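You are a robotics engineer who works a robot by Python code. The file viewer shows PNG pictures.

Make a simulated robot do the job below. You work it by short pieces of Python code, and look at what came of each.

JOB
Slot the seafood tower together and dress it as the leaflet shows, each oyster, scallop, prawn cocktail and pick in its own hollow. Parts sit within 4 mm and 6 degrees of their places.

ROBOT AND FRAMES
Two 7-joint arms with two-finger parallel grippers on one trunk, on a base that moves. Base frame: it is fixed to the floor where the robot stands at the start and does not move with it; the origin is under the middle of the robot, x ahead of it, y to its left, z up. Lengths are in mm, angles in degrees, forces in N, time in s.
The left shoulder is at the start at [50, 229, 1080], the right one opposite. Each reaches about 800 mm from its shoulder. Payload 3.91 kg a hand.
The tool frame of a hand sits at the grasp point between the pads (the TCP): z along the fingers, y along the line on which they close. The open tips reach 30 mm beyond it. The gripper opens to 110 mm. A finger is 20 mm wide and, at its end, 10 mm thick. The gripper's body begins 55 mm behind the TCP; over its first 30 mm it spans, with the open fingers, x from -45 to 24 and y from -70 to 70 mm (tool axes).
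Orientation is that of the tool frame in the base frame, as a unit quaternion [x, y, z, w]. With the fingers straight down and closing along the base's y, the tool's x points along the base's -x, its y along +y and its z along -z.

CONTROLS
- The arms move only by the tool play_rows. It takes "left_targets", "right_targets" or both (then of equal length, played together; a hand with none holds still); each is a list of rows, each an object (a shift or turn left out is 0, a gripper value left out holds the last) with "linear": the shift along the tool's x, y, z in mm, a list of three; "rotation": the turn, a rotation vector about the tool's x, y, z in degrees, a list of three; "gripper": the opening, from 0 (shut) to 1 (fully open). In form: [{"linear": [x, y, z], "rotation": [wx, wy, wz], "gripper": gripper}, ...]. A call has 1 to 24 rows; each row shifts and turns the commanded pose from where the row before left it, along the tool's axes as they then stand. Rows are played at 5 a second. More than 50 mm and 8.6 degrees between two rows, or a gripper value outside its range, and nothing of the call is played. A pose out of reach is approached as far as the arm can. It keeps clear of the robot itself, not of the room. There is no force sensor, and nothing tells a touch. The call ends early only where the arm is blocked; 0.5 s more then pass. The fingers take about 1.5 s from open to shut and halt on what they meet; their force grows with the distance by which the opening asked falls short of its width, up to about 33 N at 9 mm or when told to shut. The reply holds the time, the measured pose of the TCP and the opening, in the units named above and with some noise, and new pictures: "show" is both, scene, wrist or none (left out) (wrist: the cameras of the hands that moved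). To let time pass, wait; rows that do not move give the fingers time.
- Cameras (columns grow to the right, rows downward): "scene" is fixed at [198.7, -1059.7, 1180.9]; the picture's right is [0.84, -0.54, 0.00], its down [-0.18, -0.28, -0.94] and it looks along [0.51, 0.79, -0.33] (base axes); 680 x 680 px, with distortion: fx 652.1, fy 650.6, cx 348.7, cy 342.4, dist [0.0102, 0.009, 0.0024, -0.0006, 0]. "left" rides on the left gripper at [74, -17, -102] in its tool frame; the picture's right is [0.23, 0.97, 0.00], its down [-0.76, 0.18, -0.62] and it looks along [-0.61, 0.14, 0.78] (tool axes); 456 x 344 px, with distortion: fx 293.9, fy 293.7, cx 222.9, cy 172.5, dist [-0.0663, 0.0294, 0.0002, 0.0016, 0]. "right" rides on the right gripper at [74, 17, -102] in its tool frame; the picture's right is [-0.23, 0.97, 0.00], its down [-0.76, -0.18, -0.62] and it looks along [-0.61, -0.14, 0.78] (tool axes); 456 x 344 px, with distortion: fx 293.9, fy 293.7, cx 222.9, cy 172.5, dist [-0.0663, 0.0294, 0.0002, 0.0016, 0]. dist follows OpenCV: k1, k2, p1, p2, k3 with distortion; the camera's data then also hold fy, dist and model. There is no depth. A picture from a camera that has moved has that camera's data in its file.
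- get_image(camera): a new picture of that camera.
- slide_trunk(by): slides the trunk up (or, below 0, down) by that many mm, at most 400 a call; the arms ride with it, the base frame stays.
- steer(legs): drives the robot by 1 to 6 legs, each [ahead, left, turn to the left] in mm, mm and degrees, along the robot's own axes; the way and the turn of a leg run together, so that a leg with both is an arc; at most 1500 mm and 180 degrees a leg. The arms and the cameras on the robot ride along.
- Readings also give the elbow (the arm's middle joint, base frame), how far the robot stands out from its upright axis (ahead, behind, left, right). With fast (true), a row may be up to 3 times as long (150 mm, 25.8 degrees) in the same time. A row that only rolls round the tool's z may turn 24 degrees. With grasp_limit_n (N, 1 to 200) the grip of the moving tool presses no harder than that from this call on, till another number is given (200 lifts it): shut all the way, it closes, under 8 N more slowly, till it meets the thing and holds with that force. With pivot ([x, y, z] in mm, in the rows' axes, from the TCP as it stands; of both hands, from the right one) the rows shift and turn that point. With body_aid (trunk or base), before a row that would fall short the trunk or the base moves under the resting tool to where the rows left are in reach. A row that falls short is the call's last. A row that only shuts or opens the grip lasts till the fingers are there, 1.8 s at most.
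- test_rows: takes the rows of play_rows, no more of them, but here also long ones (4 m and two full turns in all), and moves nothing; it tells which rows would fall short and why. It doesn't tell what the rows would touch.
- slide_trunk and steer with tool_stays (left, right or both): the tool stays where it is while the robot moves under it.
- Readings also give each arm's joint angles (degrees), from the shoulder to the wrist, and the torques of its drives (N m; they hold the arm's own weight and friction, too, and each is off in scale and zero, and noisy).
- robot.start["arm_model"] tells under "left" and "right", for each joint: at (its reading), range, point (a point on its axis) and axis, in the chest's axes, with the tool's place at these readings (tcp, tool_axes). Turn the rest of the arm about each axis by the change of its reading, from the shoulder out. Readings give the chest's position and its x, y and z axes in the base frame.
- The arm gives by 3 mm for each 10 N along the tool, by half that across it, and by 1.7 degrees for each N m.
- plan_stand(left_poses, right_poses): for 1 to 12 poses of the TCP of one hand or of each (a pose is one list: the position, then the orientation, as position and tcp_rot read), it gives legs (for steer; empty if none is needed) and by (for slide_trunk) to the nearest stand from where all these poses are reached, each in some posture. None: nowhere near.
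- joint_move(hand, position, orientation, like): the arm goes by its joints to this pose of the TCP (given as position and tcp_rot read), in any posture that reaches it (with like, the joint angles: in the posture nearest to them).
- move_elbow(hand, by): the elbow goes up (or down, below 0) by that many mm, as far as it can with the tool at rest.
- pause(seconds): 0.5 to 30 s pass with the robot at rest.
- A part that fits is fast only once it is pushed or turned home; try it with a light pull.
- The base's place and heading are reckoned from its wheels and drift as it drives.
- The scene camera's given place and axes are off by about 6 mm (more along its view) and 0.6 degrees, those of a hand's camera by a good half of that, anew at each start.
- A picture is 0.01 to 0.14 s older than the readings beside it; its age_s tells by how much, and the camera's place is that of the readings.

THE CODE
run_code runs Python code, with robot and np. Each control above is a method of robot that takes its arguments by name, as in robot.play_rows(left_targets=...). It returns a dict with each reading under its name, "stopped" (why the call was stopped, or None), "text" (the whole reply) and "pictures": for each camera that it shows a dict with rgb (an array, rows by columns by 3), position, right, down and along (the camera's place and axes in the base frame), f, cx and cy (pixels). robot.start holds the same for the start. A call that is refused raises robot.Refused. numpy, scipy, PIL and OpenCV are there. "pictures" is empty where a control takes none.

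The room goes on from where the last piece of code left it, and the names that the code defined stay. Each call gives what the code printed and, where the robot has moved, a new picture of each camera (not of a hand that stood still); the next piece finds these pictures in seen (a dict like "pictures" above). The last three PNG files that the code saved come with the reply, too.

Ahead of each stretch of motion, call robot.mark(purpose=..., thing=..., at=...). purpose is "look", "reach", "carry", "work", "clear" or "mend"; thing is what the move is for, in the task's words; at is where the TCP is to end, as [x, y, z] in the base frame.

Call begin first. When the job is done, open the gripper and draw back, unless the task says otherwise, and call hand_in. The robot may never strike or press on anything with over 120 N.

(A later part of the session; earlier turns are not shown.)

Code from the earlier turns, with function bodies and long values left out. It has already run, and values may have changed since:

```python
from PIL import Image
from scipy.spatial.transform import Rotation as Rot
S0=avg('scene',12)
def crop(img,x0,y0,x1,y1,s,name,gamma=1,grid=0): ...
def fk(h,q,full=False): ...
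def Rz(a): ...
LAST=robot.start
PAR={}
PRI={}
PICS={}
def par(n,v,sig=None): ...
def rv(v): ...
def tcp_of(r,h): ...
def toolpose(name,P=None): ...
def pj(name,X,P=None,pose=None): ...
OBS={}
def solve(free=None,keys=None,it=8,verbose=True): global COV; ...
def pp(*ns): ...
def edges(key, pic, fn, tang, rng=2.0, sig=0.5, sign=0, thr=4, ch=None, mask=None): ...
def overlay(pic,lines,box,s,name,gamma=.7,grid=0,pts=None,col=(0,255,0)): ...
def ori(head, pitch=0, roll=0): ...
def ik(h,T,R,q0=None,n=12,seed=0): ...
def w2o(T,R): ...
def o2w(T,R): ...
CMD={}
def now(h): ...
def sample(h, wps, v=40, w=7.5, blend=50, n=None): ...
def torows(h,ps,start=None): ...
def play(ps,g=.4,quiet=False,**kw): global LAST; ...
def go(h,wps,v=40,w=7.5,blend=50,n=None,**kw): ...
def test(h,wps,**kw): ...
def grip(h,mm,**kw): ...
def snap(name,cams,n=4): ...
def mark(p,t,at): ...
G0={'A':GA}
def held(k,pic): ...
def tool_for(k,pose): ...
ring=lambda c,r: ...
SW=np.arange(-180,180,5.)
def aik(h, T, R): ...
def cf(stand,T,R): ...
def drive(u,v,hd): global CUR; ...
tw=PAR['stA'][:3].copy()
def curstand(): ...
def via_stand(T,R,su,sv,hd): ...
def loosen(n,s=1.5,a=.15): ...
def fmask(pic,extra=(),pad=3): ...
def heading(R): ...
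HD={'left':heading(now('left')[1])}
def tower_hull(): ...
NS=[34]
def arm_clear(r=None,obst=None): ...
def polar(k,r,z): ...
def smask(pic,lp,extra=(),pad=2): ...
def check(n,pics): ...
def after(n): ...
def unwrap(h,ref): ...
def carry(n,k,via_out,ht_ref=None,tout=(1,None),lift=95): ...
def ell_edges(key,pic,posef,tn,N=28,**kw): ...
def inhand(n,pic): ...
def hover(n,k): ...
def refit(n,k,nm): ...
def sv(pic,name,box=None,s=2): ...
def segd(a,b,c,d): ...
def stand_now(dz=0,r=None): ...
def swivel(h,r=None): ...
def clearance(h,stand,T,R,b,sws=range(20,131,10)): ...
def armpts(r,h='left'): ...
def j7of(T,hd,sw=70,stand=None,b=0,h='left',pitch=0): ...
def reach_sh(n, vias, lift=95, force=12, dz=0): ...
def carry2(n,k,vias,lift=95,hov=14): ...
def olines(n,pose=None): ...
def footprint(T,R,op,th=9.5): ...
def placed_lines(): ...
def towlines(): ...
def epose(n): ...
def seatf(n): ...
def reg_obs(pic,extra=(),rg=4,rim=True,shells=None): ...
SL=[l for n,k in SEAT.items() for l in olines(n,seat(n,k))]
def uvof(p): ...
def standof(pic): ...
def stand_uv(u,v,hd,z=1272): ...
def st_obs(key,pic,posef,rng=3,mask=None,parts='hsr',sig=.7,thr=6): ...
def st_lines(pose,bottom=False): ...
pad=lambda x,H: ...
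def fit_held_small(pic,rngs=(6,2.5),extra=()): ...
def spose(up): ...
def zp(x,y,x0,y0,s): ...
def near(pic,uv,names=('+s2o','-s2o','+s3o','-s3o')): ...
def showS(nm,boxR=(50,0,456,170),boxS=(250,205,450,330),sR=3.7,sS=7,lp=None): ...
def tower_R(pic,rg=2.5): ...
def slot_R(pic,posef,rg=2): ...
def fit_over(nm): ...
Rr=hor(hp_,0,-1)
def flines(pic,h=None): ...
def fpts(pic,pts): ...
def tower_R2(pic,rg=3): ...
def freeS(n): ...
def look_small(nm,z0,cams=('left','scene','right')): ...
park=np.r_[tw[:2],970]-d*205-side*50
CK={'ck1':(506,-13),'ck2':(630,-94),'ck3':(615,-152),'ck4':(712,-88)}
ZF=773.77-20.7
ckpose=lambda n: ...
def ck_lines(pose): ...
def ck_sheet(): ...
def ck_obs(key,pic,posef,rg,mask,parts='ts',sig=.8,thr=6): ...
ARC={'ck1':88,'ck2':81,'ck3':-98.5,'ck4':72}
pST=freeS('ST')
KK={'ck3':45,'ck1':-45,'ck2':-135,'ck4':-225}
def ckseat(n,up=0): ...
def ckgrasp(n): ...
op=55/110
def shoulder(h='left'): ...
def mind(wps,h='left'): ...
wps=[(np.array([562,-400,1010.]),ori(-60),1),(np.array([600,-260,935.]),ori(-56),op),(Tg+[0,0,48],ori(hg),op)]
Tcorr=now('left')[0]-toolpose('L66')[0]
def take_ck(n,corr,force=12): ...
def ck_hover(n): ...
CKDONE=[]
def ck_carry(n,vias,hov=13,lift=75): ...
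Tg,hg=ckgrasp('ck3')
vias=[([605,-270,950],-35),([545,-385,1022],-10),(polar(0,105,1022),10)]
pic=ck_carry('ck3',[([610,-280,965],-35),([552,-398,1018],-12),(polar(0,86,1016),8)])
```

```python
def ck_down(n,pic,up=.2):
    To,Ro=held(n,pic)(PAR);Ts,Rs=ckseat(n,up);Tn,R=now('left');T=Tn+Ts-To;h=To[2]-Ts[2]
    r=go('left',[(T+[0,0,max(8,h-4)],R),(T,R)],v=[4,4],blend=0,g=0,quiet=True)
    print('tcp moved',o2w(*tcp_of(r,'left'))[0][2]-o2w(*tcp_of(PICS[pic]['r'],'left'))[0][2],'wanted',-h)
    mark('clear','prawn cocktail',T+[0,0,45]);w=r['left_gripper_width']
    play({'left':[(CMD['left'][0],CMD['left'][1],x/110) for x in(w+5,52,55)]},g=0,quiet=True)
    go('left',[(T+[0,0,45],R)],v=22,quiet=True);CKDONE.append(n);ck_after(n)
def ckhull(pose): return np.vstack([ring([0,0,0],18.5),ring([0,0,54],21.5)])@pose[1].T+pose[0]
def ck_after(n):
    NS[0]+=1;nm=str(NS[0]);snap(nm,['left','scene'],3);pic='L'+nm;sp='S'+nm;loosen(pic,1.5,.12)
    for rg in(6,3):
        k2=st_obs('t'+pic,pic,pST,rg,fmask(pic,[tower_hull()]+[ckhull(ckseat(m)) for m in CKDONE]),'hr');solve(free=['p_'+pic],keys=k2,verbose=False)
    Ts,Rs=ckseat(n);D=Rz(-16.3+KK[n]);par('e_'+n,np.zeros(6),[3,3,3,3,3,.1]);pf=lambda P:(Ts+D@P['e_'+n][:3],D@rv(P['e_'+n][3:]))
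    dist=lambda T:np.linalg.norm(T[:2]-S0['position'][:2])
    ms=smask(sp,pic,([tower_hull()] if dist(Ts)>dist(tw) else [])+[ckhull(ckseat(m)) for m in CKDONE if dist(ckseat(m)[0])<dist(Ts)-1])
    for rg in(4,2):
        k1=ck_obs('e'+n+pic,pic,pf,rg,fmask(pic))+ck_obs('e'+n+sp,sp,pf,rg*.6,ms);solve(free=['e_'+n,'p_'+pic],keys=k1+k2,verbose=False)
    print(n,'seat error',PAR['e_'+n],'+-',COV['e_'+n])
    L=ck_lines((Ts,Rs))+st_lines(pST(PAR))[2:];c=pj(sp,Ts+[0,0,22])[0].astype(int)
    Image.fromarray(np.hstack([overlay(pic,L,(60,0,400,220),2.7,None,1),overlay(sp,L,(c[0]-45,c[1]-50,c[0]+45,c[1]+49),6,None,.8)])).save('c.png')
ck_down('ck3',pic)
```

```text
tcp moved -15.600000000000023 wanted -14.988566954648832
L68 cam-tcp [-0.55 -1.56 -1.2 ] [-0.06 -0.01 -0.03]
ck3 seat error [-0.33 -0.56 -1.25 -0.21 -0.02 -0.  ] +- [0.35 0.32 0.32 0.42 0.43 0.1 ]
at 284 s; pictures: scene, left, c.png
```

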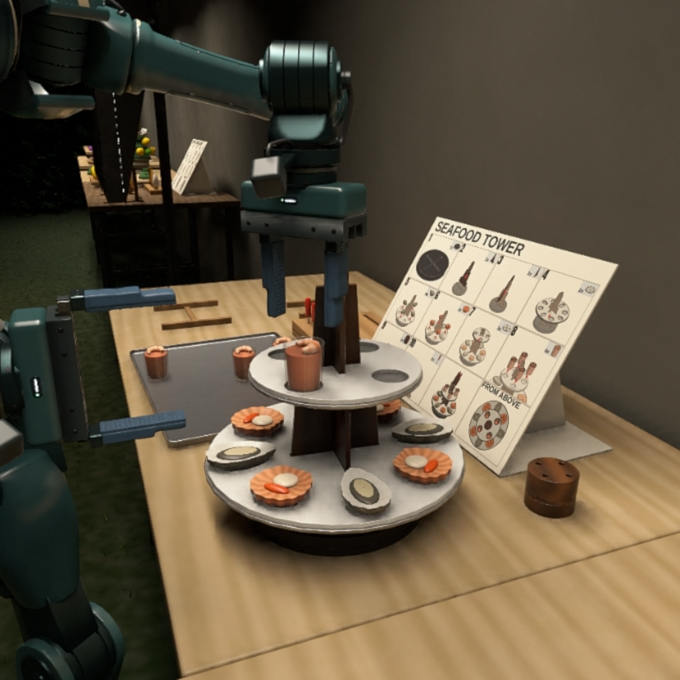

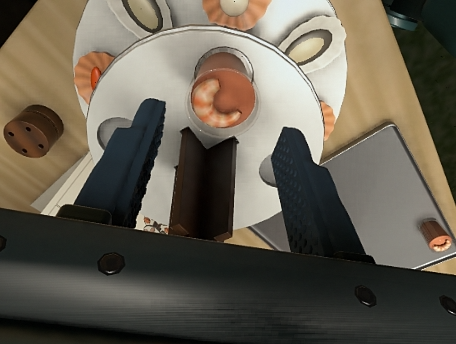

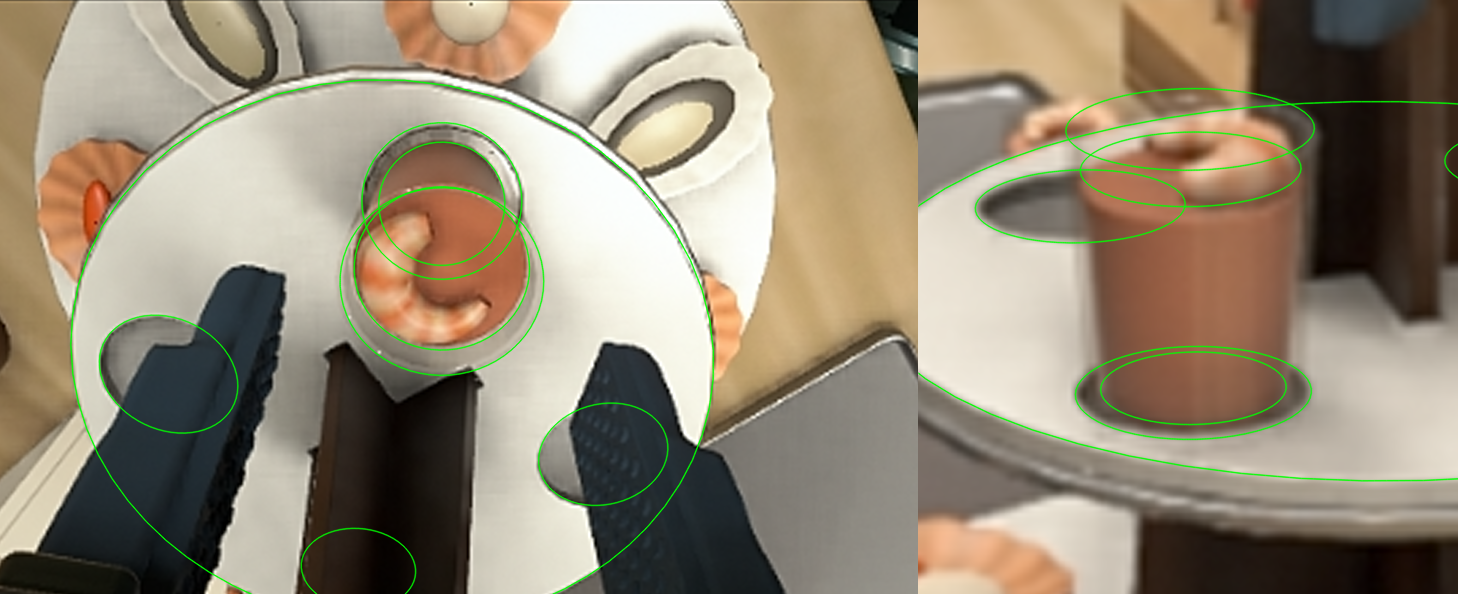

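```python
def ck_reach(n,vias,corr):
    Tg,hg=ckgrasp(n);op=55/110;Tg=Tg+corr
    wps=[(np.array(p,float),ori(h),op) for p,h in vias]+[(Tg+[0,0,z],ori(hg),op) for z in(70,35,0)];print(mind(wps))
    if 'every' not in test('left',wps): return False
    mark('reach','prawn cocktail',Tg);go('left',wps,v=[42]*(len(vias)+1)+[28,16],blend=30,quiet=True);HD['left']=hg
    take_ck(n,corr);print(LAST['left_joint angles']);return True
pic=None;corr=np.array([-.2,-1.5,-.6])
if ck_reach('ck1',[(polar(0,86,1024),20),([552,-398,1015],20),([610,-280,955],28),([585,-120,900],38)],corr):
    pic=ck_carry('ck1',[([590,-120,910],10),([612,-280,965],-30),([565,-390,1016],-55)])
```

```text
(268, 361)
18 rows: left hand would fall short: row 16, 17, 18 (row 16: joint 3 at its end (1 is at the shoulder); short by 14.0 mm and 0.0 degrees; another posture of the arm reaches the last pose; with body_aid the robot looks for a place from which the rows are in reach)
at 284 s; pictures: scene
```

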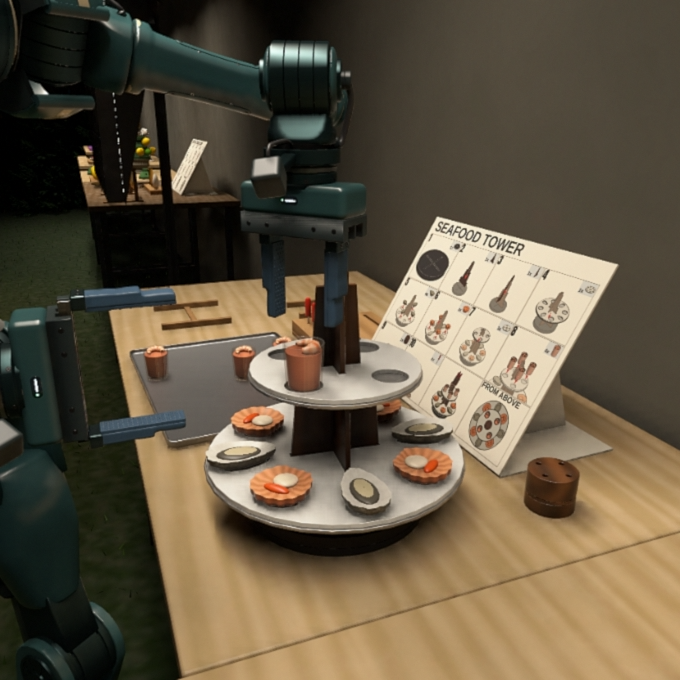

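```python
Tg,hg=ckgrasp('ck1');st=stand_now()
t,r_=cf(st,Tg,ori(hg))
for b,(q,m,E) in enumerate(aik('left',t,r_)):
    print(b,[(int(s),int(mm)) for s,mm in zip(SW,m) if mm>0 and s%10==0])
def tst(vias,pitch=0,hg=hg,Tg=Tg):
    wps=[(np.array(v[0],float),ori(v[1],v[2] if len(v)>2 else 0),op) for v in vias]+[(Tg+[0,0,z],ori(hg,pitch),op) for z in(70,35,0)];return test('left',wps)
base=[(polar(0,86,1024),20),([552,-398,1015],20)]
tst(base+[([610,-280,955],28),([585,-120,900],38)],-10);tst(base+[([610,-280,955],28),([585,-120,900],38)],10)
tst(base+[([650,-280,930],28),([640,-100,880],38)]);tst(base+[([620,-300,900],28),([580,-180,870],38)])
tst(base+[([720,-280,930],28),([700,-60,900],38)]);tst([(polar(0,110,1024),20),([470,-400,960],20),([470,-300,880],28),([480,-150,870],38)])
```

```text
0 [(-140, 36), (-40, 1), (-30, 7), (-20, 12), (-10, 17), (0, 15), (10, 11), (20, 8), (30, 7), (40, 6), (50, 7), (60, 8), (70, 11), (80, 8), (90, 2)]
1 [(-140, 36), (-40, 1), (-30, 4), (30, 4), (40, 6), (50, 7), (60, 8), (70, 11), (80, 8), (90, 2)]
2 [(-140, 6)]
3 [(-140, 6)]
19 rows: every row is in reach
19 rows: left hand would fall short: row 17, 18, 19 (row 17: joint 3 at its end (1 is at the shoulder); short by 27.0 mm and 2.0 degrees; another posture of the arm reaches the last pose; with body_aid the robot looks for a place from which the rows are in reach)
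20 rows: left hand would fall short: row 18, 19, 20 (row 18: joint 2, 3 at its end (1 is at the shoulder); short by 8.0 mm and 0.0 degrees; another posture of the arm reaches the last pose; with body_aid the robot looks for a place from which the rows are in reach)
19 rows: left hand would fall short: row 17, 18, 19 (row 17: joint 3 at its end (1 is at the shoulder); short by 16.0 mm and 0.0 degrees; another posture of the arm reaches the last pose; with body_aid the robot looks for a place from which the rows are in reach)
23 rows: every row is in reach
18 rows: left hand would fall short: row 16, 17, 18 (row 16: joint 3, 7 at its end (1 is at the shoulder); short by 19.0 mm and 1.0 degrees; another posture of the arm reaches the last pose; with body_aid the robot looks for a place from which the rows are in reach)
at 284 s; pictures: scene
```

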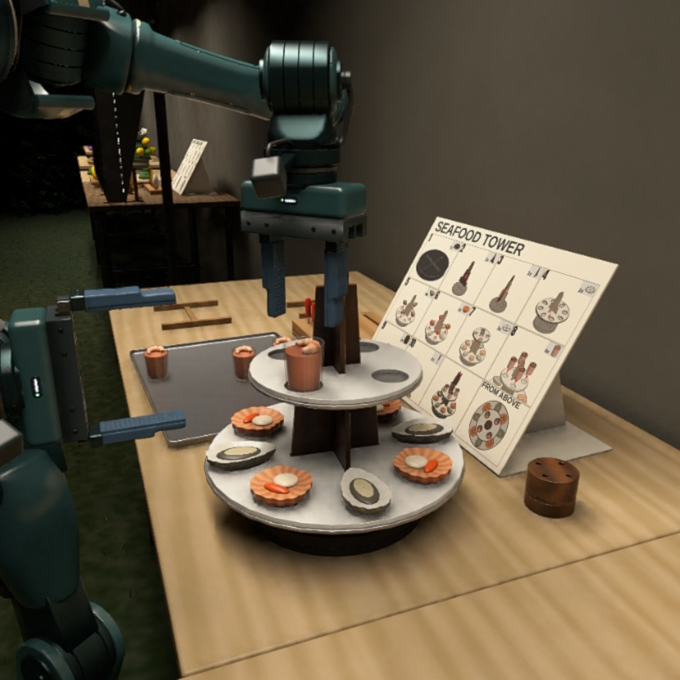

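```python
KK.update({'ck1':135,'ck4':-45});FH={'ck3':28.7,'ck1':-61.3,'ck2':-151.3,'ck4':-61.3};PT={'ck1':-15,'ck2':0,'ck3':0,'ck4':0}
def ckgrasp(n):
    h=FH[n]-(-16.3-ARC[n]);return np.r_[PAR['c_'+n],ZF+53.5]-ori(h,PT[n])[:,2]*8,h
def ck_reach(n,vias,corr):
    Tg,hg=ckgrasp(n);op=55/110;Tg=Tg+corr
    wps=[(np.array(v[0],float),ori(*v[1:]),op) for v in vias]+[(Tg+[0,0,z],ori(hg,PT[n]),op) for z in(70,35,0)];print(mind(wps))
    if 'every' not in test('left',wps): return False
    mark('reach','prawn cocktail',Tg);go('left',wps,v=[42]*(len(vias)+1)+[28,16],blend=30,quiet=True);HD['left']=hg
    take_ck(n,corr);print(LAST['left_joint angles']);return True
def ck_carry(n,vias,hov=13,lift=75):
    Tg=now('left')[0];Tt,Rt=tool_for(n,ckseat(n,hov));ht=unwrap(heading(Rt),FH[n]);p_=PT[n]
    wps=[(Tg+[0,0,lift],ori(HD['left'],p_))]+[(np.array(p,float),ori(h,p_)) for p,h in vias]+[(Tt+[0,0,20],ori(ht,p_)),(Tt,ori(ht,p_))];print(mind(wps),ht)
    if 'every' not in test('left',wps): return
    mark('carry','prawn cocktail',Tt-[0,0,hov]);go('left',wps,v=[28]+[36]*len(vias)+[30,13],blend=30,quiet=True);HD['left']=ht
    print(LAST['left_joint angles'],swivel('left'));arm_clear();return ck_hover(n)
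pic=None
if ck_reach('ck1',[(polar(0,86,1024),20),([552,-398,1015],20),([610,-280,955],28,-6),([585,-120,900],38,-13)],corr):
    pic=ck_carry('ck1',[([590,-120,915],15),([625,-280,970],-25),(polar(-130,115,1018),-50),(polar(-180,92,1018),-58)])
```

```text
(269, 402)
19 rows: left hand would fall short: row 18, 19 (row 18: joint 2, 3 at its end (1 is at the shoulder); short by 28.0 mm and 0.0 degrees; another posture of the arm reaches the last pose; with body_aid the robot looks for a place from which the rows are in reach)
at 284 s; pictures: scene
```

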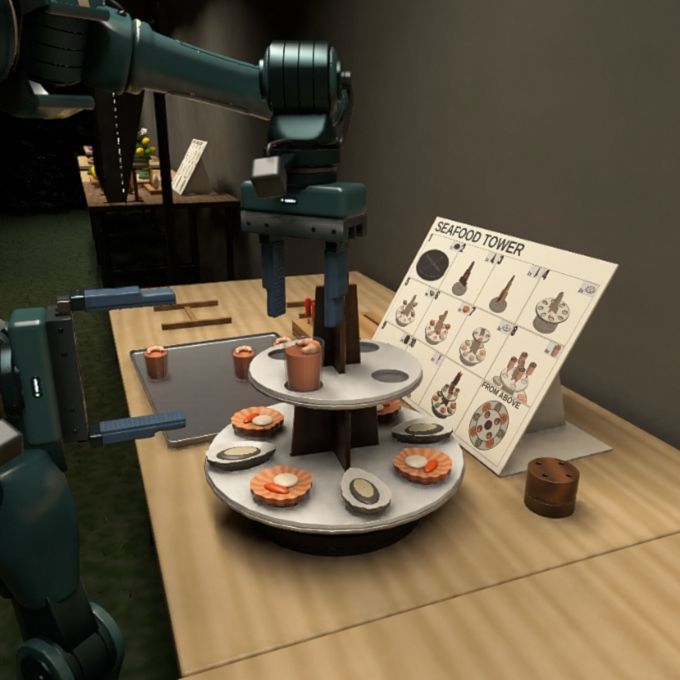

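```python
def tst2(vias,n='ck1',back=None):
    Tg,hg=ckgrasp(n);wps=[(np.array(v[0],float),ori(*v[1:]),op) for v in vias]+[(Tg+[0,0,z],ori(hg,PT[n]),op) for z in(70,35,0)]
    ps=sample('left',wps,v=[42]*(len(vias)+1)+[28,16],blend=30)
    if len(ps)>24: ps=[ps[int(round(i))] for i in np.linspace(0,len(ps)-1,24)]
    t=robot.test_rows(left_targets=torows('left',ps))['text'];print(len(ps),[np.round(v[0]).tolist() for v in vias[2:]],t[:130])
for p_ in(-15,0):
    PT['ck1']=p_;print('pitch',p_)
    for a,b in [((660,-290,940),(660,-110,885)),((690,-300,930),(680,-100,885)),((720,-280,930),(700,-60,900)),((660,-310,900),(640,-160,865)),((690,-320,900),(670,-140,865))]:
        tst2(base+[(a,28,p_*.6),(b,38,p_)])
for p_ in(-15,0):
    PT['ck1']=p_;Tg,hg=ckgrasp('ck1');t,r_=cf(st,Tg,ori(hg,p_));q,m,E=aik('left',t,r_)[0];print([(int(s),int(mm)) for s,mm in zip(SW,m) if mm>0 and s%10==0])
```

```text
pitch -15
22 [[660, -290, 940], [660, -110, 885]] left hand would fall short: row 19, 20, 21, 22 (row 19: joint 2, 3 at its end (1 is at the shoulder); short by 4.0 mm and 0.0 degr
23 [[690, -300, 930], [680, -100, 885]] left hand would fall short: row 21, 22, 23 (row 21: joint 2, 3 at its end (1 is at the shoulder); short by 19.0 mm and 0.0 degrees
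24 [[720, -280, 930], [700, -60, 900]] left hand would fall short: row 22, 23, 24 (row 22: joint 2, 3 at its end (1 is at the shoulder); short by 19.0 mm and 0.0 degrees
22 [[660, -310, 900], [640, -160, 865]] left hand would fall short: row 19, 20, 21, 22 (row 19: joint 2, 3 at its end (1 is at the shoulder); short by 4.0 mm and 0.0 degr
23 [[690, -320, 900], [670, -140, 865]] left hand would fall short: row 21, 22, 23 (row 21: joint 2, 3 at its end (1 is at the shoulder); short by 19.0 mm and 0.0 degrees
pitch 0
22 [[660, -290, 940], [660, -110, 885]] left hand would fall short: row 19, 20, 21, 22 (row 19: joint 2, 3 at its end (1 is at the shoulder); short by 25.0 mm and 0.0 deg
23 [[690, -300, 930], [680, -100, 885]] every row is in reach
24 [[720, -280, 930], [700, -60, 900]] every row is in reach
22 [[660, -310, 900], [640, -160, 865]] left hand would fall short: row 18, 19, 20, 21, 22 (row 18: joint 3 at its end (1 is at the shoulder); short by 8.0 mm and 0.0 deg
23 [[690, -320, 900], [670, -140, 865]] left hand would fall short: row 19, 20, 21, 22, 23 (row 19: joint 3 at its end (1 is at the shoulder); short by 8.0 mm and 0.0 deg
[(-140, 42), (-40, 4), (-30, 8), (-20, 5), (-10, 3), (0, 2), (10, 2), (20, 4), (30, 6), (40, 10), (50, 15), (60, 17), (70, 15), (80, 9), (90, 2)]
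[(-140, 36), (-40, 1), (-30, 7), (-20, 12), (-10, 17), (0, 15), (10, 11), (20, 8), (30, 7), (40, 6), (50, 7), (60, 8), (70, 11), (80, 8), (90, 2)]
at 284 s; pictures: scene
```

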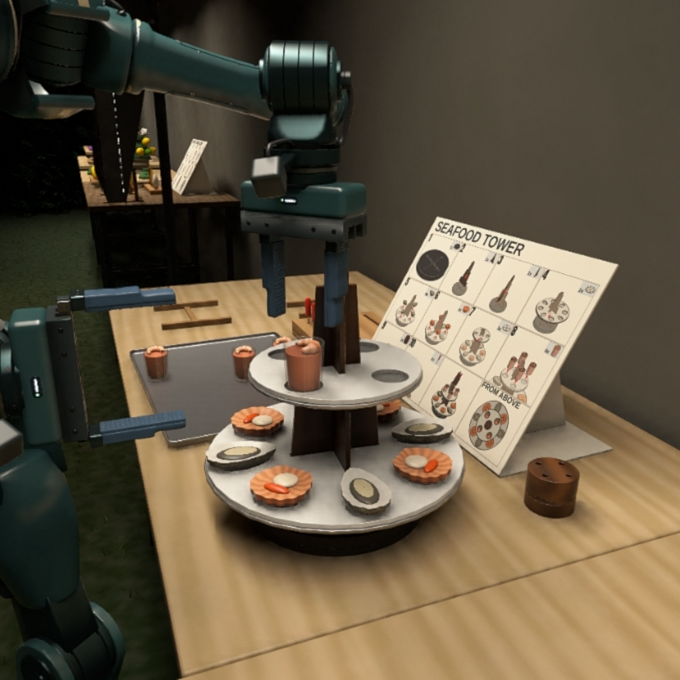

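```python
PT['ck1']=0;KK.update({'ck1':-45,'ck4':135});FH={'ck3':28.7,'ck1':-61.3,'ck2':-151.3,'ck4':-241.3}
def jsim(h,q0,q1,n=9):
    st=stand_now();f=lambda p:Rz(st[2])@p+[st[0],st[1],st[3]]
    for s in np.linspace(0,1,n):
        P_,RR,pts,_=fk(h,q0+(q1-q0)*s,1);Rw=Rz(st[2])@RR;T=f(P_)
        print(np.round(T),'r',round(np.linalg.norm(T[:2]-tw[:2])),'tilt',round(np.degrees(np.arccos(-Rw[2,2]))),'hd',round(heading(Rw)),'elbow',np.round(f(pts[3])),np.round(pts[3]))
Tg,hg=ckgrasp('ck1');qn=np.array(LAST['left_joint angles'])
t,r_=cf(st,Tg+[0,0,70],ori(hg));q1=ik('left',t,r_,np.array([-57,-8,58,107,45,-71,47.]))[0][2];print(qn,np.round(q1))
jsim('left',qn,q1,11)
for T_ in([610,-280,955],[585,-120,900],Tg+[0,0,70]):
    print(T_,[j7of(T_,30,s) for s in(30,50,70)])
```

```text
[ 64.3  57.9 -69.9 118.2  77.2 -94.3 152.7] [-65. -11.  64. 126.  52. -82.  52.]
[ 506. -527. 1024.] r 68 tilt 0 hd 29 elbow [ 658. -268. 1195.] [216. 482. -72.]
[ 453. -547. 1016.] r 124 tilt 10 hd 16 elbow [ 639. -280. 1146.] [ 219.  459. -121.]
[ 413. -559. 1013.] r 166 tilt 21 hd 7 elbow [ 611. -277. 1094.] [ 206.  435. -173.]
[ 392. -565. 1010.] r 187 tilt 32 hd 1 elbow [ 574. -259. 1046.] [ 175.  408. -221.]
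[ 393. -562. 1000.] r 185 tilt 41 hd -2 elbow [ 529. -227. 1007.] [ 128.  380. -260.]
[ 414. -544.  975.] r 159 tilt 47 hd 0 elbow [ 479. -184.  982.] [  68.  350. -285.]
[ 448. -501.  936.] r 118 tilt 48 hd 8 elbow [ 424. -135.  974.] [   1.  319. -293.]
[ 483. -425.  890.] r 108 tilt 44 hd 19 elbow [367. -84. 986.] [ -68.  287. -281.]
[ 508. -312.  852.] r 191 tilt 34 hd 31 elbow [ 311.  -38. 1017.] [-133.  254. -250.]
[ 517. -169.  843.] r 329 tilt 19 hd 39 elbow [ 258.   -1. 1066.] [-187.  220. -201.]
code145:6: RuntimeWarning: invalid value encountered in arccos
  print(np.round(T),'r',round(np.linalg.norm(T[:2]-tw[:2])),'tilt',round(np.degrees(np.arccos(-Rw[2,2]))),'hd',round(heading(Rw)),'elbow',np.round(f(pts[3])),np.round(pts[3]))
Traceback (most recent call last):
  File "code145", line 9, in <module>
    jsim('left',qn,q1,11)
    ~~~~^^^^^^^^^^^^^^^^^
  File "code145", line 6, in jsim
    print(np.round(T),'r',round(np.linalg.norm(T[:2]-tw[:2])),'tilt',round(np.degrees(np.arccos(-Rw[2,2]))),'hd',round(heading(Rw)),'elbow',np.round(f(pts[3])),np.round(pts[3]))
                                                                     ~~~~~^^^^^^^^^^^^^^^^^^^^^^^^^^^^^^^^^
ValueError: cannot convert float NaN to integer
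at 284 s; pictures: none, as the robot has not moved
```

```python
for n in('ck1','ck2','ck4'):
  for dz in(0,-70):
    for p_ in((0,-10) if n=='ck1' else (0,)):
        PT[n]=p_;Tg,hg=ckgrasp(n);t,r_=cf(stand_now(dz),Tg,ori(hg,p_))
        e,m,q=ik('left',t,r_,np.array([40,125,-125,115,57,-25,hg+80.]))[0];print(n,dz,p_,'err %.1f margin %.0f'%(e,m),np.round(q),np.round(fk('left',q,1)[2][3]))
    PT[n]=0
Tg,hg=ckgrasp('ck1')
for T_ in([610,-280,955],[585,-120,900],[690,-300,930],[680,-100,885],Tg+[0,0,70]):
    print(T_,[j7of(T_,30,s).tolist() for s in(30,60,90,120)])
print(robot.plan_stand(left_poses=[list(map(float,np.r_[w2o(T_,R_)[0],Rot.from_matrix(w2o(T_,R_)[1]).as_quat()])) for T_,R_ in[(Tg,ori(hg))]])['text'])
```

```text
ck1 0 0 err 43.8 margin 1 [  51.  114. -146.  119.    9.  -13.  171.] [-51. 517.  60.]
ck1 0 -10 err 0.0 margin 1 [  31.   95. -146.  109.   97.   27.   93.] [ 29. 539.   3.]
ck1 -70 0 err 1.2 margin 1 [  49.  128. -146.  126.   -2.  -12.  171.] [-97. 481. 106.]
ck1 -70 -10 err 0.0 margin 3 [  42.  122. -144.  119.   52.    7.  121.] [-65. 498. 103.]
ck2 0 0 err 0.0 margin 15 [  51.  106. -132.  106.   58.  -12.   35.] [-12. 532.  33.]
ck2 -70 0 err 0.0 margin 27 [  43.  119. -117.  117.   77.  -19.   13.] [-49. 508.  93.]
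ck4 0 0 err 0.0 margin 6 [  75.  109. -141.   91.  100.  -25. -113.] [-38. 527.   8.]
ck4 -70 0 err 0.0 margin 26 [  64.  120. -121.  100.   97.  -36. -113.] [-80. 507.  50.]
[610, -280, 955] [[-17, 21, 41, 124, 32, -121, 76], [-36, 42, 37, 124, 53, -103, 97], [-63, 62, 43, 124, 67, -79, 111], [-131, 74, 93, 124, 77, -54, 120]]
[585, -120, 900] [[-25, -1, 73, 121, 26, -110, 35], [-49, 10, 59, 121, 45, -95, 57], [-70, 25, 50, 121, 57, -74, 74], [-93, 42, 47, 121, 65, -51, 88]]
[690, -300, 930] [[-8, 29, 39, 105, 30, -114, 71], [-25, 48, 30, 105, 53, -98, 89], [-48, 69, 31, 105, 71, -76, 101], [-141, 82, 103, 105, 86, -53, 106]]
[680, -100, 885] [[-22, 16, 72, 101, 27, -106, 34], [-44, 25, 60, 101, 49, -92, 53], [-66, 38, 52, 101, 66, -72, 65], [-91, 52, 50, 101, 82, -50, 73]]
[505.01 -13.46 884.57] [[-21, -14, 101, 118, 24, -107, 3], [-47, -14, 78, 118, 43, -93, 25], [-71, -4, 58, 118, 56, -73, 42], [-90, 12, 43, 118, 64, -50, 56]]
legs: []
by: 0.0
at 284 s; pictures: scene
```

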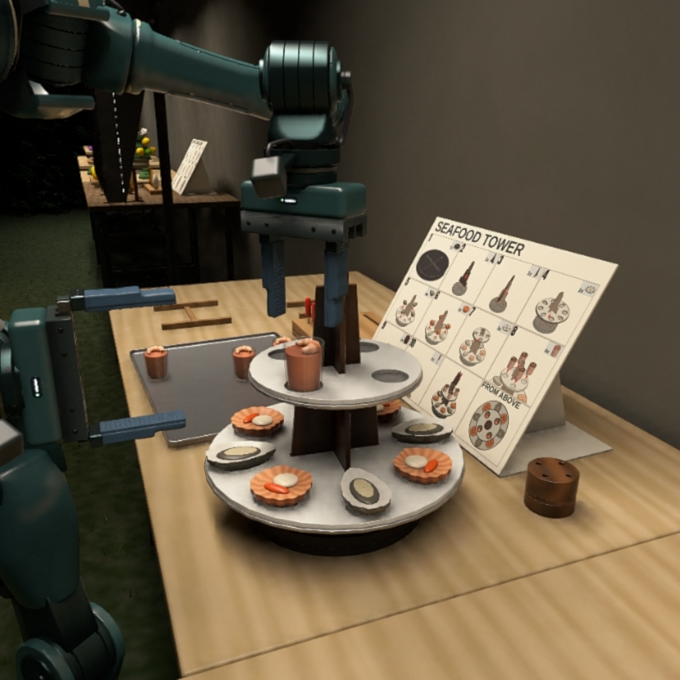

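```python
c0,h0=curstand();u0,v0=uvof(c0);NSd=(u0+6,v0+10,h0+23);print(NSd)
Tr,Rr_=via_stand(park,Rr,*NSd)
wl=[(polar(0,86,1024),ori(22),op),(np.array([560,-385,1012.]),ori(20),op)];wr=[(Tr,Rr_)]
if 'every' in test('left',wl) and 'every' in test('right',wr):
    mark('reach','prawn cocktail',ckgrasp('ck1')[0])
    play({'left':sample('left',wl,v=32,blend=30,n=7),'right':sample('right',wr,n=7)},quiet=True)
    drive(*NSd);HD['left']=heading(now('left')[1])
    snap('69',['left','scene','right'],4);NS[0]=69;print(now('left')[0],HD,now('right')[0],shoulder(),swivel('left'))
    L=[l for n in('ck1','ck2','ck4') for l in ck_lines(ckpose(n)(PAR))]
    overlay('L69',L,(0,0,456,280),2.5,'a.png',1);overlay('R69',towlines()+st_lines(pST(PAR))[2:3],(0,0,456,260),2.5,'b.png',.7)
```

```text
(np.float64(183.23202525539085), np.float64(-220.59373063869543), np.float64(-43.70770498279455))
6 rows: every row is in reach
5 rows: every row is in reach
stopped None
time 287.2
left_position [578.5, -208.5, 1012.6]
left_tcp_rot [-0.357, 0.934, 0.0, 0.001]
left_gripper_width 55.0
left_joint angles [54.1, 91.0, -70.5, 135.5, 78.5, -78.2, 132.4]
left_joint torques [5.16, 4.76, 3.95, 0.34, 0.04, 0.19, -0.03]
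left_elbow [567.5, 86.1, 1270.0]
right_position [345.8, -510.2, 972.0]
right_tcp_rot [0.444, -0.551, 0.551, -0.443]
right_gripper_width 109.7
right_joint angles [17.0, 42.9, -84.4, 121.1, -77.2, -50.2, 12.5]
right_joint torques [6.34, 2.12, 3.72, 5.37, -1.19, -0.14, -0.03]
right_elbow [-77.4, -641.1, 1039.6]
trunk travel left (down, up) [-490.0, 13.0]
robot x, y, heading [134.4, -253.0, -44.9]
stands out [362.0, 295.0, 602.0, 487.0]
chest position [135.1, -253.0, 1270.2]
L69 cam-tcp [-1.58  0.73 -0.72] [ 0.02 -0.02 -0.11]
R69 cam-tcp [0.85 1.47 0.27] [ 0.07  0.   -0.15]
[ 580.62 -201.47 1012.6 ] {'left': np.float64(42.51020045618648)} [ 351.48 -505.89  972.  ] [ 332.97 -121.41 1270.26] (np.float64(14.838622097408972), 0, np.float64(95.0))
at 287 s; pictures: scene, right, left, a.png, b.png
```

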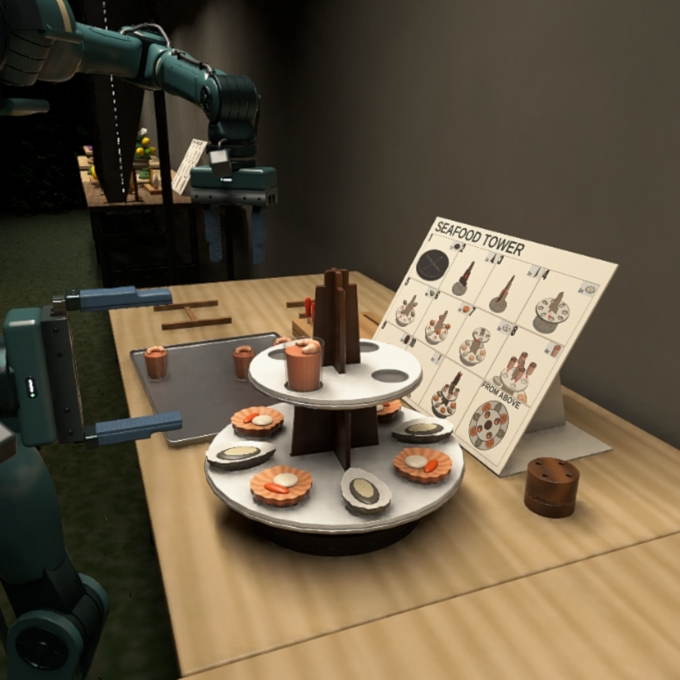

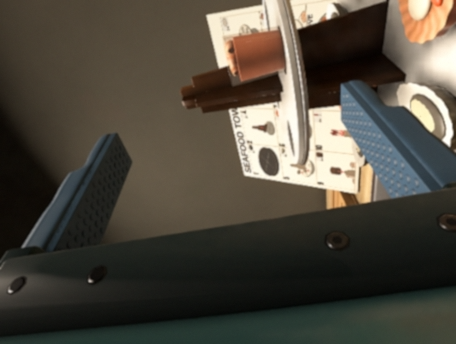

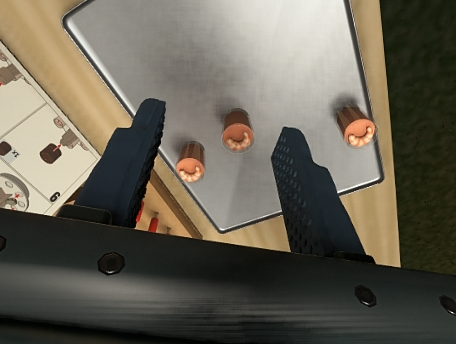

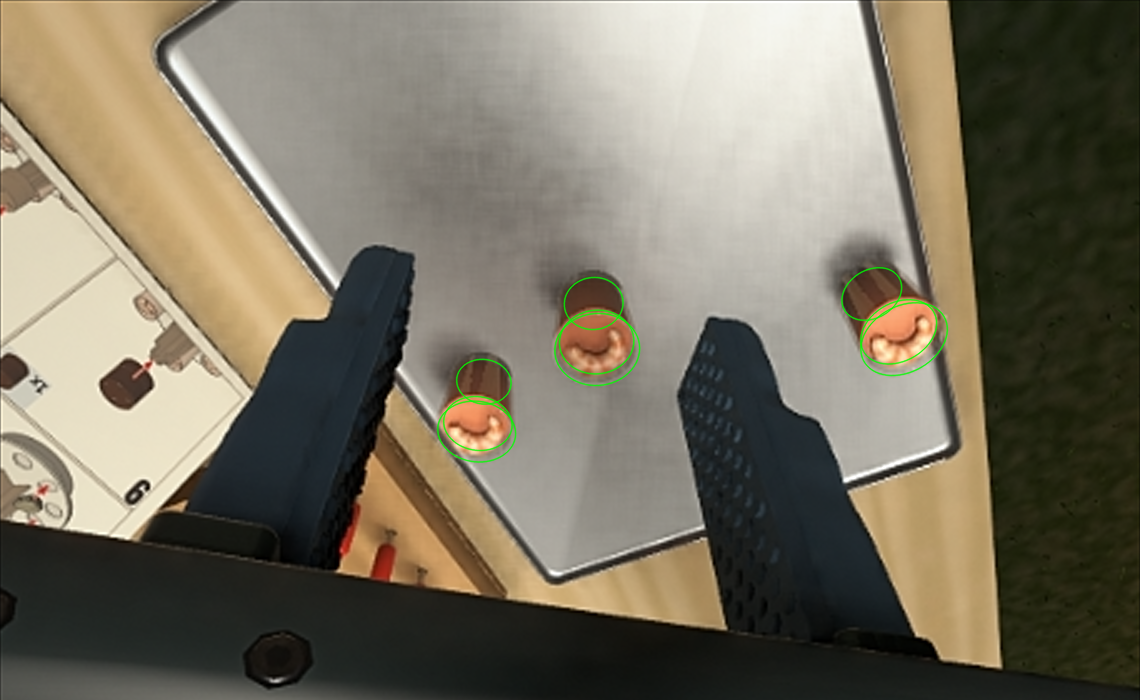

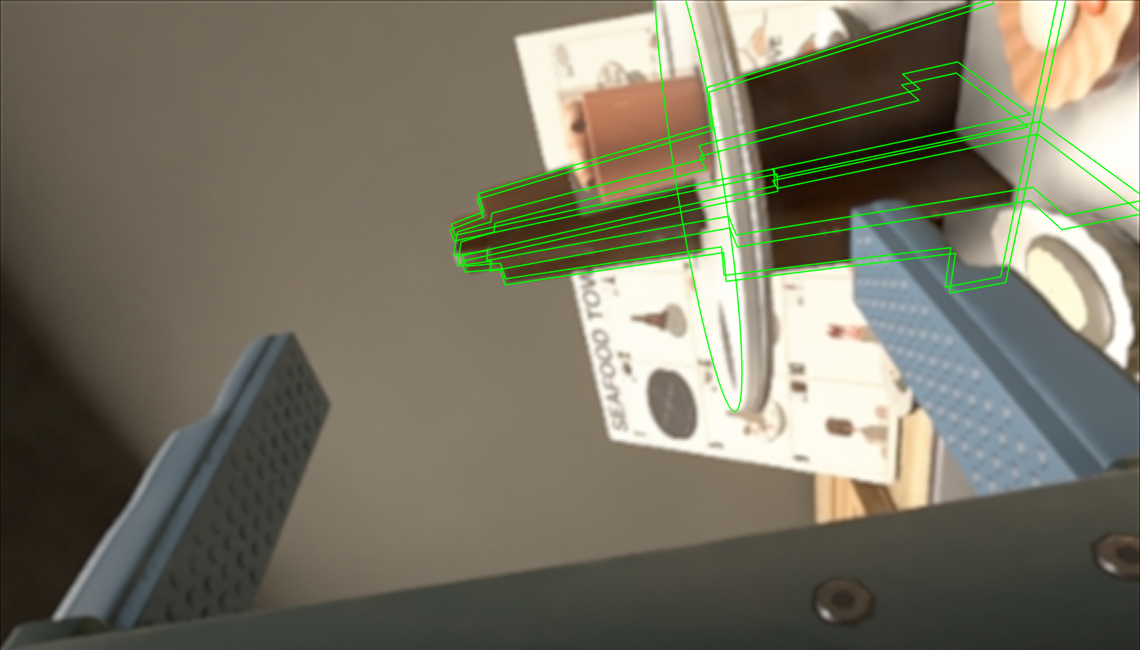

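```python
for rg in(3,2):
    ks=[k for n in('ck1','ck2','ck4') for k in ck_obs('c'+n+'L69','L69',ckpose(n),rg,fmask('L69'))]+reg_obs('R69',[],rg,rim=False,shells=['oy3'])
    solve(free=['st9','p_L69','p_R69'],keys=ks,verbose=False)
pp('st9','p_L69');corr=np.array([0,0,-.6]);pic=None
if ck_reach('ck1',[([565,-100,935],43)],corr):
    pic=ck_carry('ck1',[([570,-110,915],10),([590,-270,970],-35),([548,-385,1016],-57)])
```

```text
st9 [4.07 1.97 0.87] +- [0.71 0.97 0.11]
p_L69 [-0.27  0.24 -1.15 -0.05  0.08 -0.04] +- [0.57 0.52 0.38 0.09 0.09 0.09]
(264, 334)
9 rows: every row is in reach
width 40.9
[40.1, 95.3, -117.9, 121.0, 25.4, -29.3, 152.1]
(276, 386) -60.976970530632215
19 rows: every row is in reach
[63.0, 38.5, -73.8, 109.9, 69.9, -95.6, 50.2] (np.float64(7.504816231440344), 0, np.float64(70.0))
forearm axis to tower top [-33.  60. 151.] 165
L70 cam-tcp [-2.51  0.24 -1.64] [ 0.06 -0.01  0.2 ]
R70 cam-tcp [0.75 1.43 0.18] [ 0.01  0.02 -0.13]
hand only [-3.04  0.48 18.94] tilt [ 2.84 -1.35] [ 0.13 -1.66  2.   -0.01  0.02 -0.  ] [35]
with scene [-3.17  0.41 19.  ] tilt [ 2.91 -1.31] [-3.33 -1.28  4.12 -1.04  3.02 -0.  ] [5, 1]
at 296 s; pictures: scene, left, a.png
```

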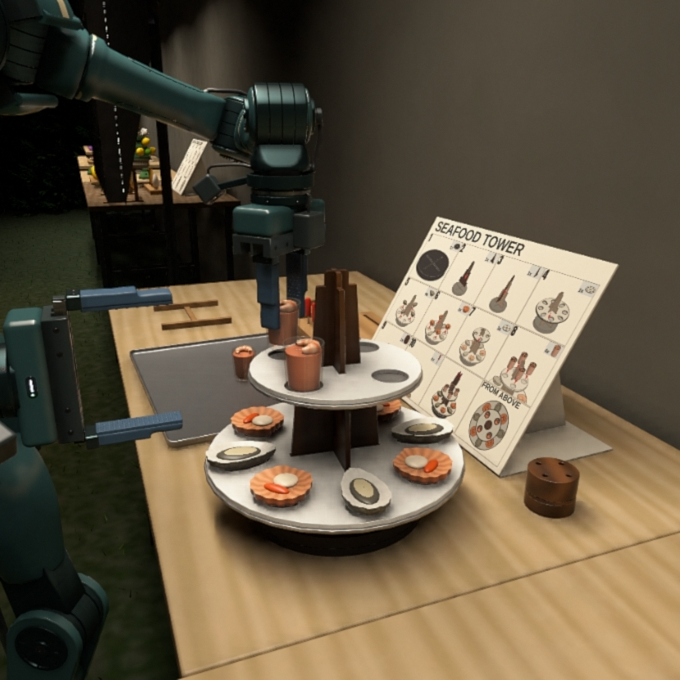

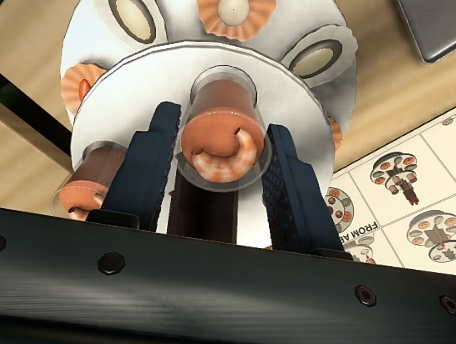

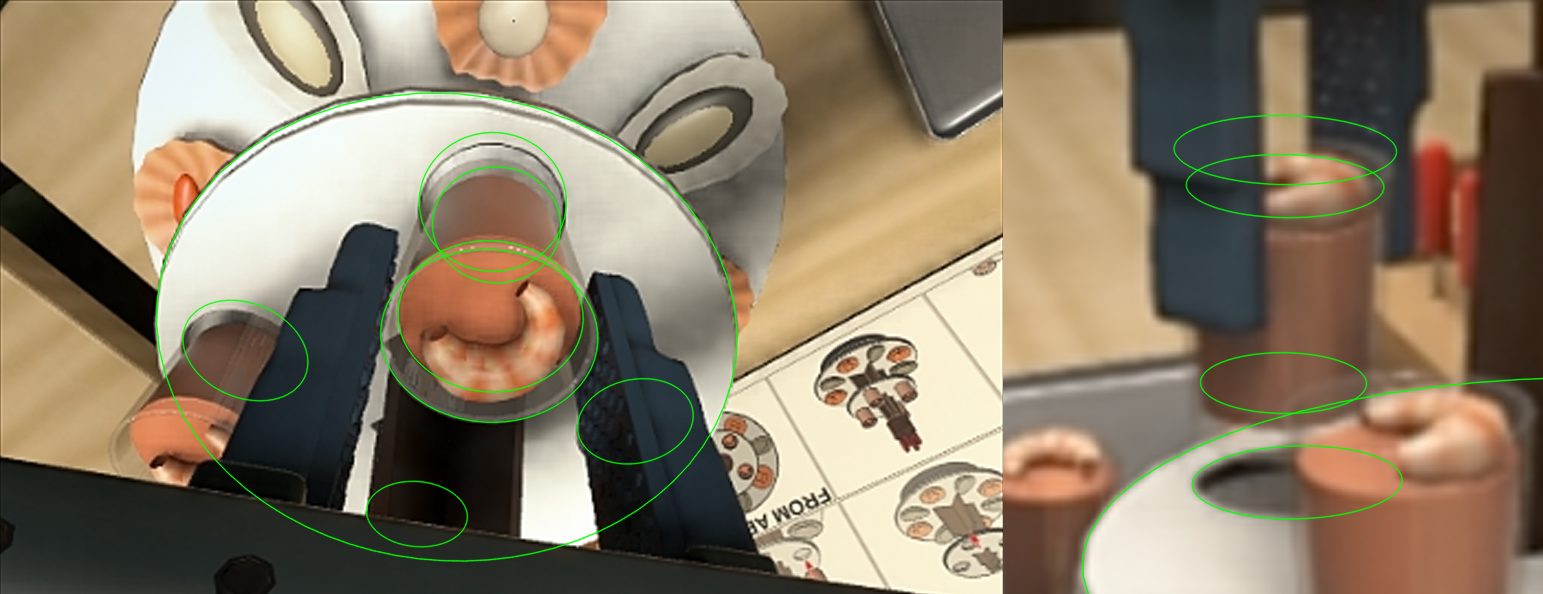

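```python
def tray_fit2(pic,hulls,k=None,rngs=(5,2.5)):
    loosen(pic,1.5,.12);PAR['p_'+pic][:]=0;Ts,Rs=pST(PAR);sm_=ring([0,0,0],98)@Rs.T+Ts;sm_=np.vstack([sm_,sm_-[0,0,10]])
    for rg in rngs:
        ks=reg_obs(pic,[sm_]+hulls,rg,rim=False)+st_obs('t'+pic,pic,pST,rg,fmask(pic,[tower_hull()]+hulls),'h')
        if k is not None:
            h=np.radians(-16.3+k+180);aa=h+np.radians(np.linspace(-50,50,11));c=Ts+np.array([np.cos(h),np.sin(h),0])*PAR['smh'][0]
            f=lambda P,e=0:c+np.c_[np.cos(aa+e),np.sin(aa+e),0*aa]*(PAR['smh'][1]-.2)
            edges('th'+pic,pic,f,lambda P:f(P,.01),rng=min(rg,4),sig=.6,sign=SGN,thr=6);ks+=[x for x in['th'+pic] if x in OBS]
        if rg==rngs[-1]:
            solve(free=['p_'+pic],keys=ks,verbose=False);ks+=st_obs('t'+pic,pic,pST,1.5,fmask(pic,[tower_hull()]+hulls),'r')
        solve(free=['p_'+pic],keys=ks,verbose=False)
    return ks
SGN=0
def ck_fit(n,nm,ref=None):
    pic='L'+nm;sp='S'+nm;hp=held(n,pic);PAR['g'+n][:]=0;PRI['g'+n]=(np.zeros(6),np.array([2,2,1.5,.7,.7,.1]))
    for rg in(6,3): k1=ck_obs('h'+n+pic,pic,hp,rg,fmask(pic),'t');solve(free=['g'+n],keys=k1,verbose=False)
    k1=ck_obs('h'+n+pic,pic,hp,2.5,fmask(pic));solve(free=['g'+n],keys=k1,verbose=False)
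    k2=tray_fit2(pic,[ckhull(hp(PAR))]+[ckhull(ckseat(m)) for m in CKDONE],KK[n])
    T,R=hp(PAR);Ts,Rs=ckseat(n);D=Rz(-16.3+KK[n]);print('hand only',D.T@(T-Ts),'tilt',np.degrees(D.T@R[:,2])[:2],PAR['p_'+pic],[len(OBS[k]['uv']) for k in k2])
    dist=lambda T:np.linalg.norm(T[:2]-S0['position'][:2])
    ms=smask(sp,pic,([tower_hull()] if dist(T)>dist(tw) else [])+[ckhull(ckseat(m)) for m in CKDONE if dist(ckseat(m)[0])<dist(T)])
    for rg in(2.5,1.5):
        k3=ck_obs('h'+n+sp,sp,hp,rg,ms,sig=.8,thr=4);solve(free=['g'+n,'p_'+pic],keys=k1+k2+k3,verbose=False)
    T,R=hp(PAR);print('with scene',D.T@(T-Ts),'tilt',np.degrees(D.T@R[:,2])[:2],PAR['g'+n],[len(OBS[k]['uv']) for k in k3])
    L=ck_lines((T,R))+st_lines(pST(PAR))[2:];c=pj(sp,T+[0,0,22])[0].astype(int)
    Image.fromarray(np.hstack([overlay(pic,L+SL,(60,0,400,220),2.7,None,1),overlay(sp,L,(c[0]-45,c[1]-50,c[0]+45,c[1]+49),6,None,.8)])).save('a.png');return pic
ck_fit('ck1','70')
Image.fromarray(np.hstack([crop(PICS[p]['rgb'],175,55,275,125,7,None,1) for p in('L67','L70')])).save('b.png')
```

```text
hand only [-1.22 -0.45 13.74] tilt [-0.23 -0.34] [-0.85 -0.21 -1.07 -0.06 -0.23 -0.12] [19, 12, 6, 17, 5, 11, 29]
with scene [-1.51 -0.51 14.46] tilt [-0.23 -0.3 ] [-0.26  0.28  2.29  0.12  0.02 -0.  ] [4, 4]
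at 296 s; pictures: a.png, b.png
```

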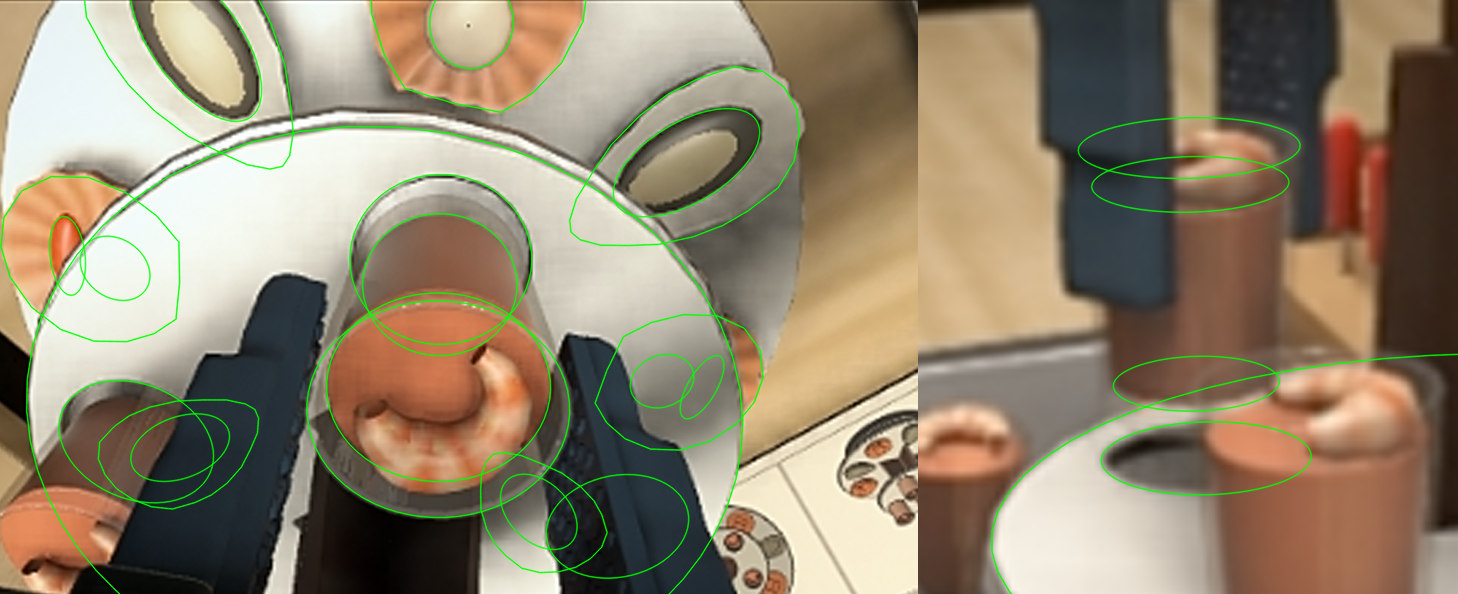

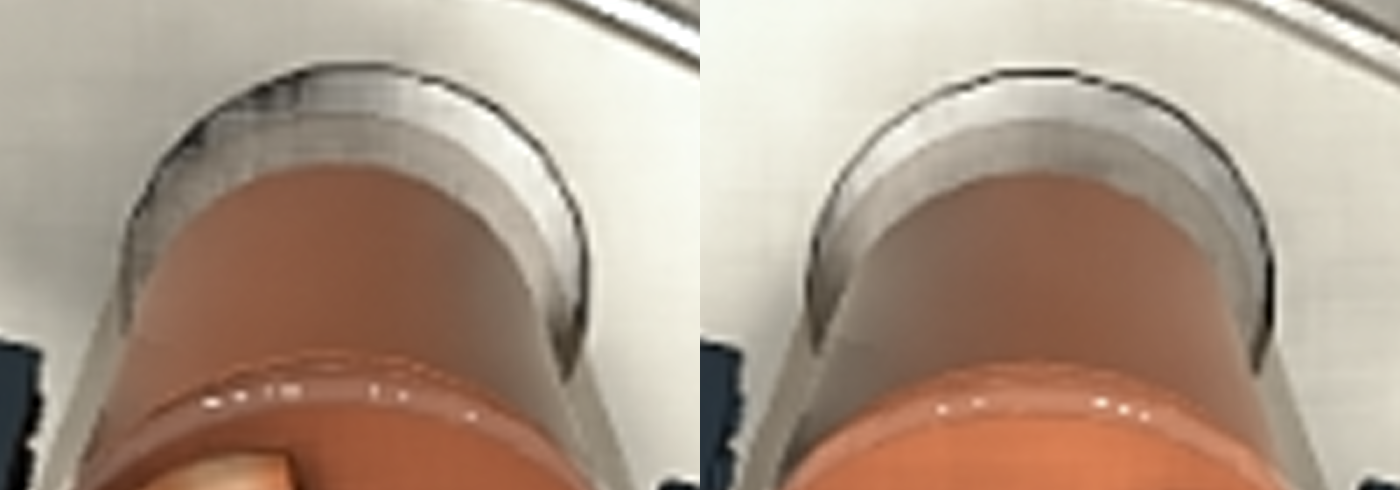

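```python
def ck_after(n):
    NS[0]+=1;nm=str(NS[0]);snap(nm,['left','scene','right'],3);pic='L'+nm;sp='S'+nm
    k2=tray_fit2(pic,[ckhull(ckseat(m)) for m in CKDONE])
    Ts,Rs=ckseat(n);D=Rz(-16.3+KK[n]);par('e_'+n,np.zeros(6),[3,3,3,3,3,.1]);pf=lambda P:(Ts+D@P['e_'+n][:3],D@rv(P['e_'+n][3:]))
    dist=lambda T:np.linalg.norm(T[:2]-S0['position'][:2])
    ms=smask(sp,pic,([tower_hull()] if dist(Ts)>dist(tw) else [])+[ckhull(ckseat(m)) for m in CKDONE if dist(ckseat(m)[0])<dist(Ts)-1])
    for rg in(4,2):
        k1=ck_obs('e'+n+pic,pic,pf,rg,fmask(pic))+ck_obs('e'+n+sp,sp,pf,rg*.6,ms);solve(free=['e_'+n,'p_'+pic],keys=k1+k2,verbose=False)
    print(n,'seat error',PAR['e_'+n],'+-',COV['e_'+n])
    L=ck_lines((Ts,Rs))+st_lines(pST(PAR))[2:];c=pj(sp,Ts+[0,0,22])[0].astype(int)
    Image.fromarray(np.hstack([overlay(pic,L,(60,0,400,220),2.7,None,1),overlay(sp,L,(c[0]-45,c[1]-50,c[0]+45,c[1]+49),6,None,.8)])).save('c.png')
def ck_hover(n):
    NS[0]+=1;nm=str(NS[0]);snap(nm,['left','scene','right'],4);return ck_fit(n,nm)
ck_down('ck1','L70',up=-.8)
```

```text
tcp moved -14.899999999999977 wanted -15.2602031226578
L71 cam-tcp [-0.16 -0.77  0.35] [-0.   -0.04  0.08]
R71 cam-tcp [0.84 1.43 0.2 ] [ 0.01  0.02 -0.13]
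ck1 seat error [ 0.94  0.86 -0.31  1.26 -0.8  -0.  ] +- [0.33 0.33 0.31 0.42 0.41 0.1 ]
at 300 s; pictures: scene, left, c.png
```

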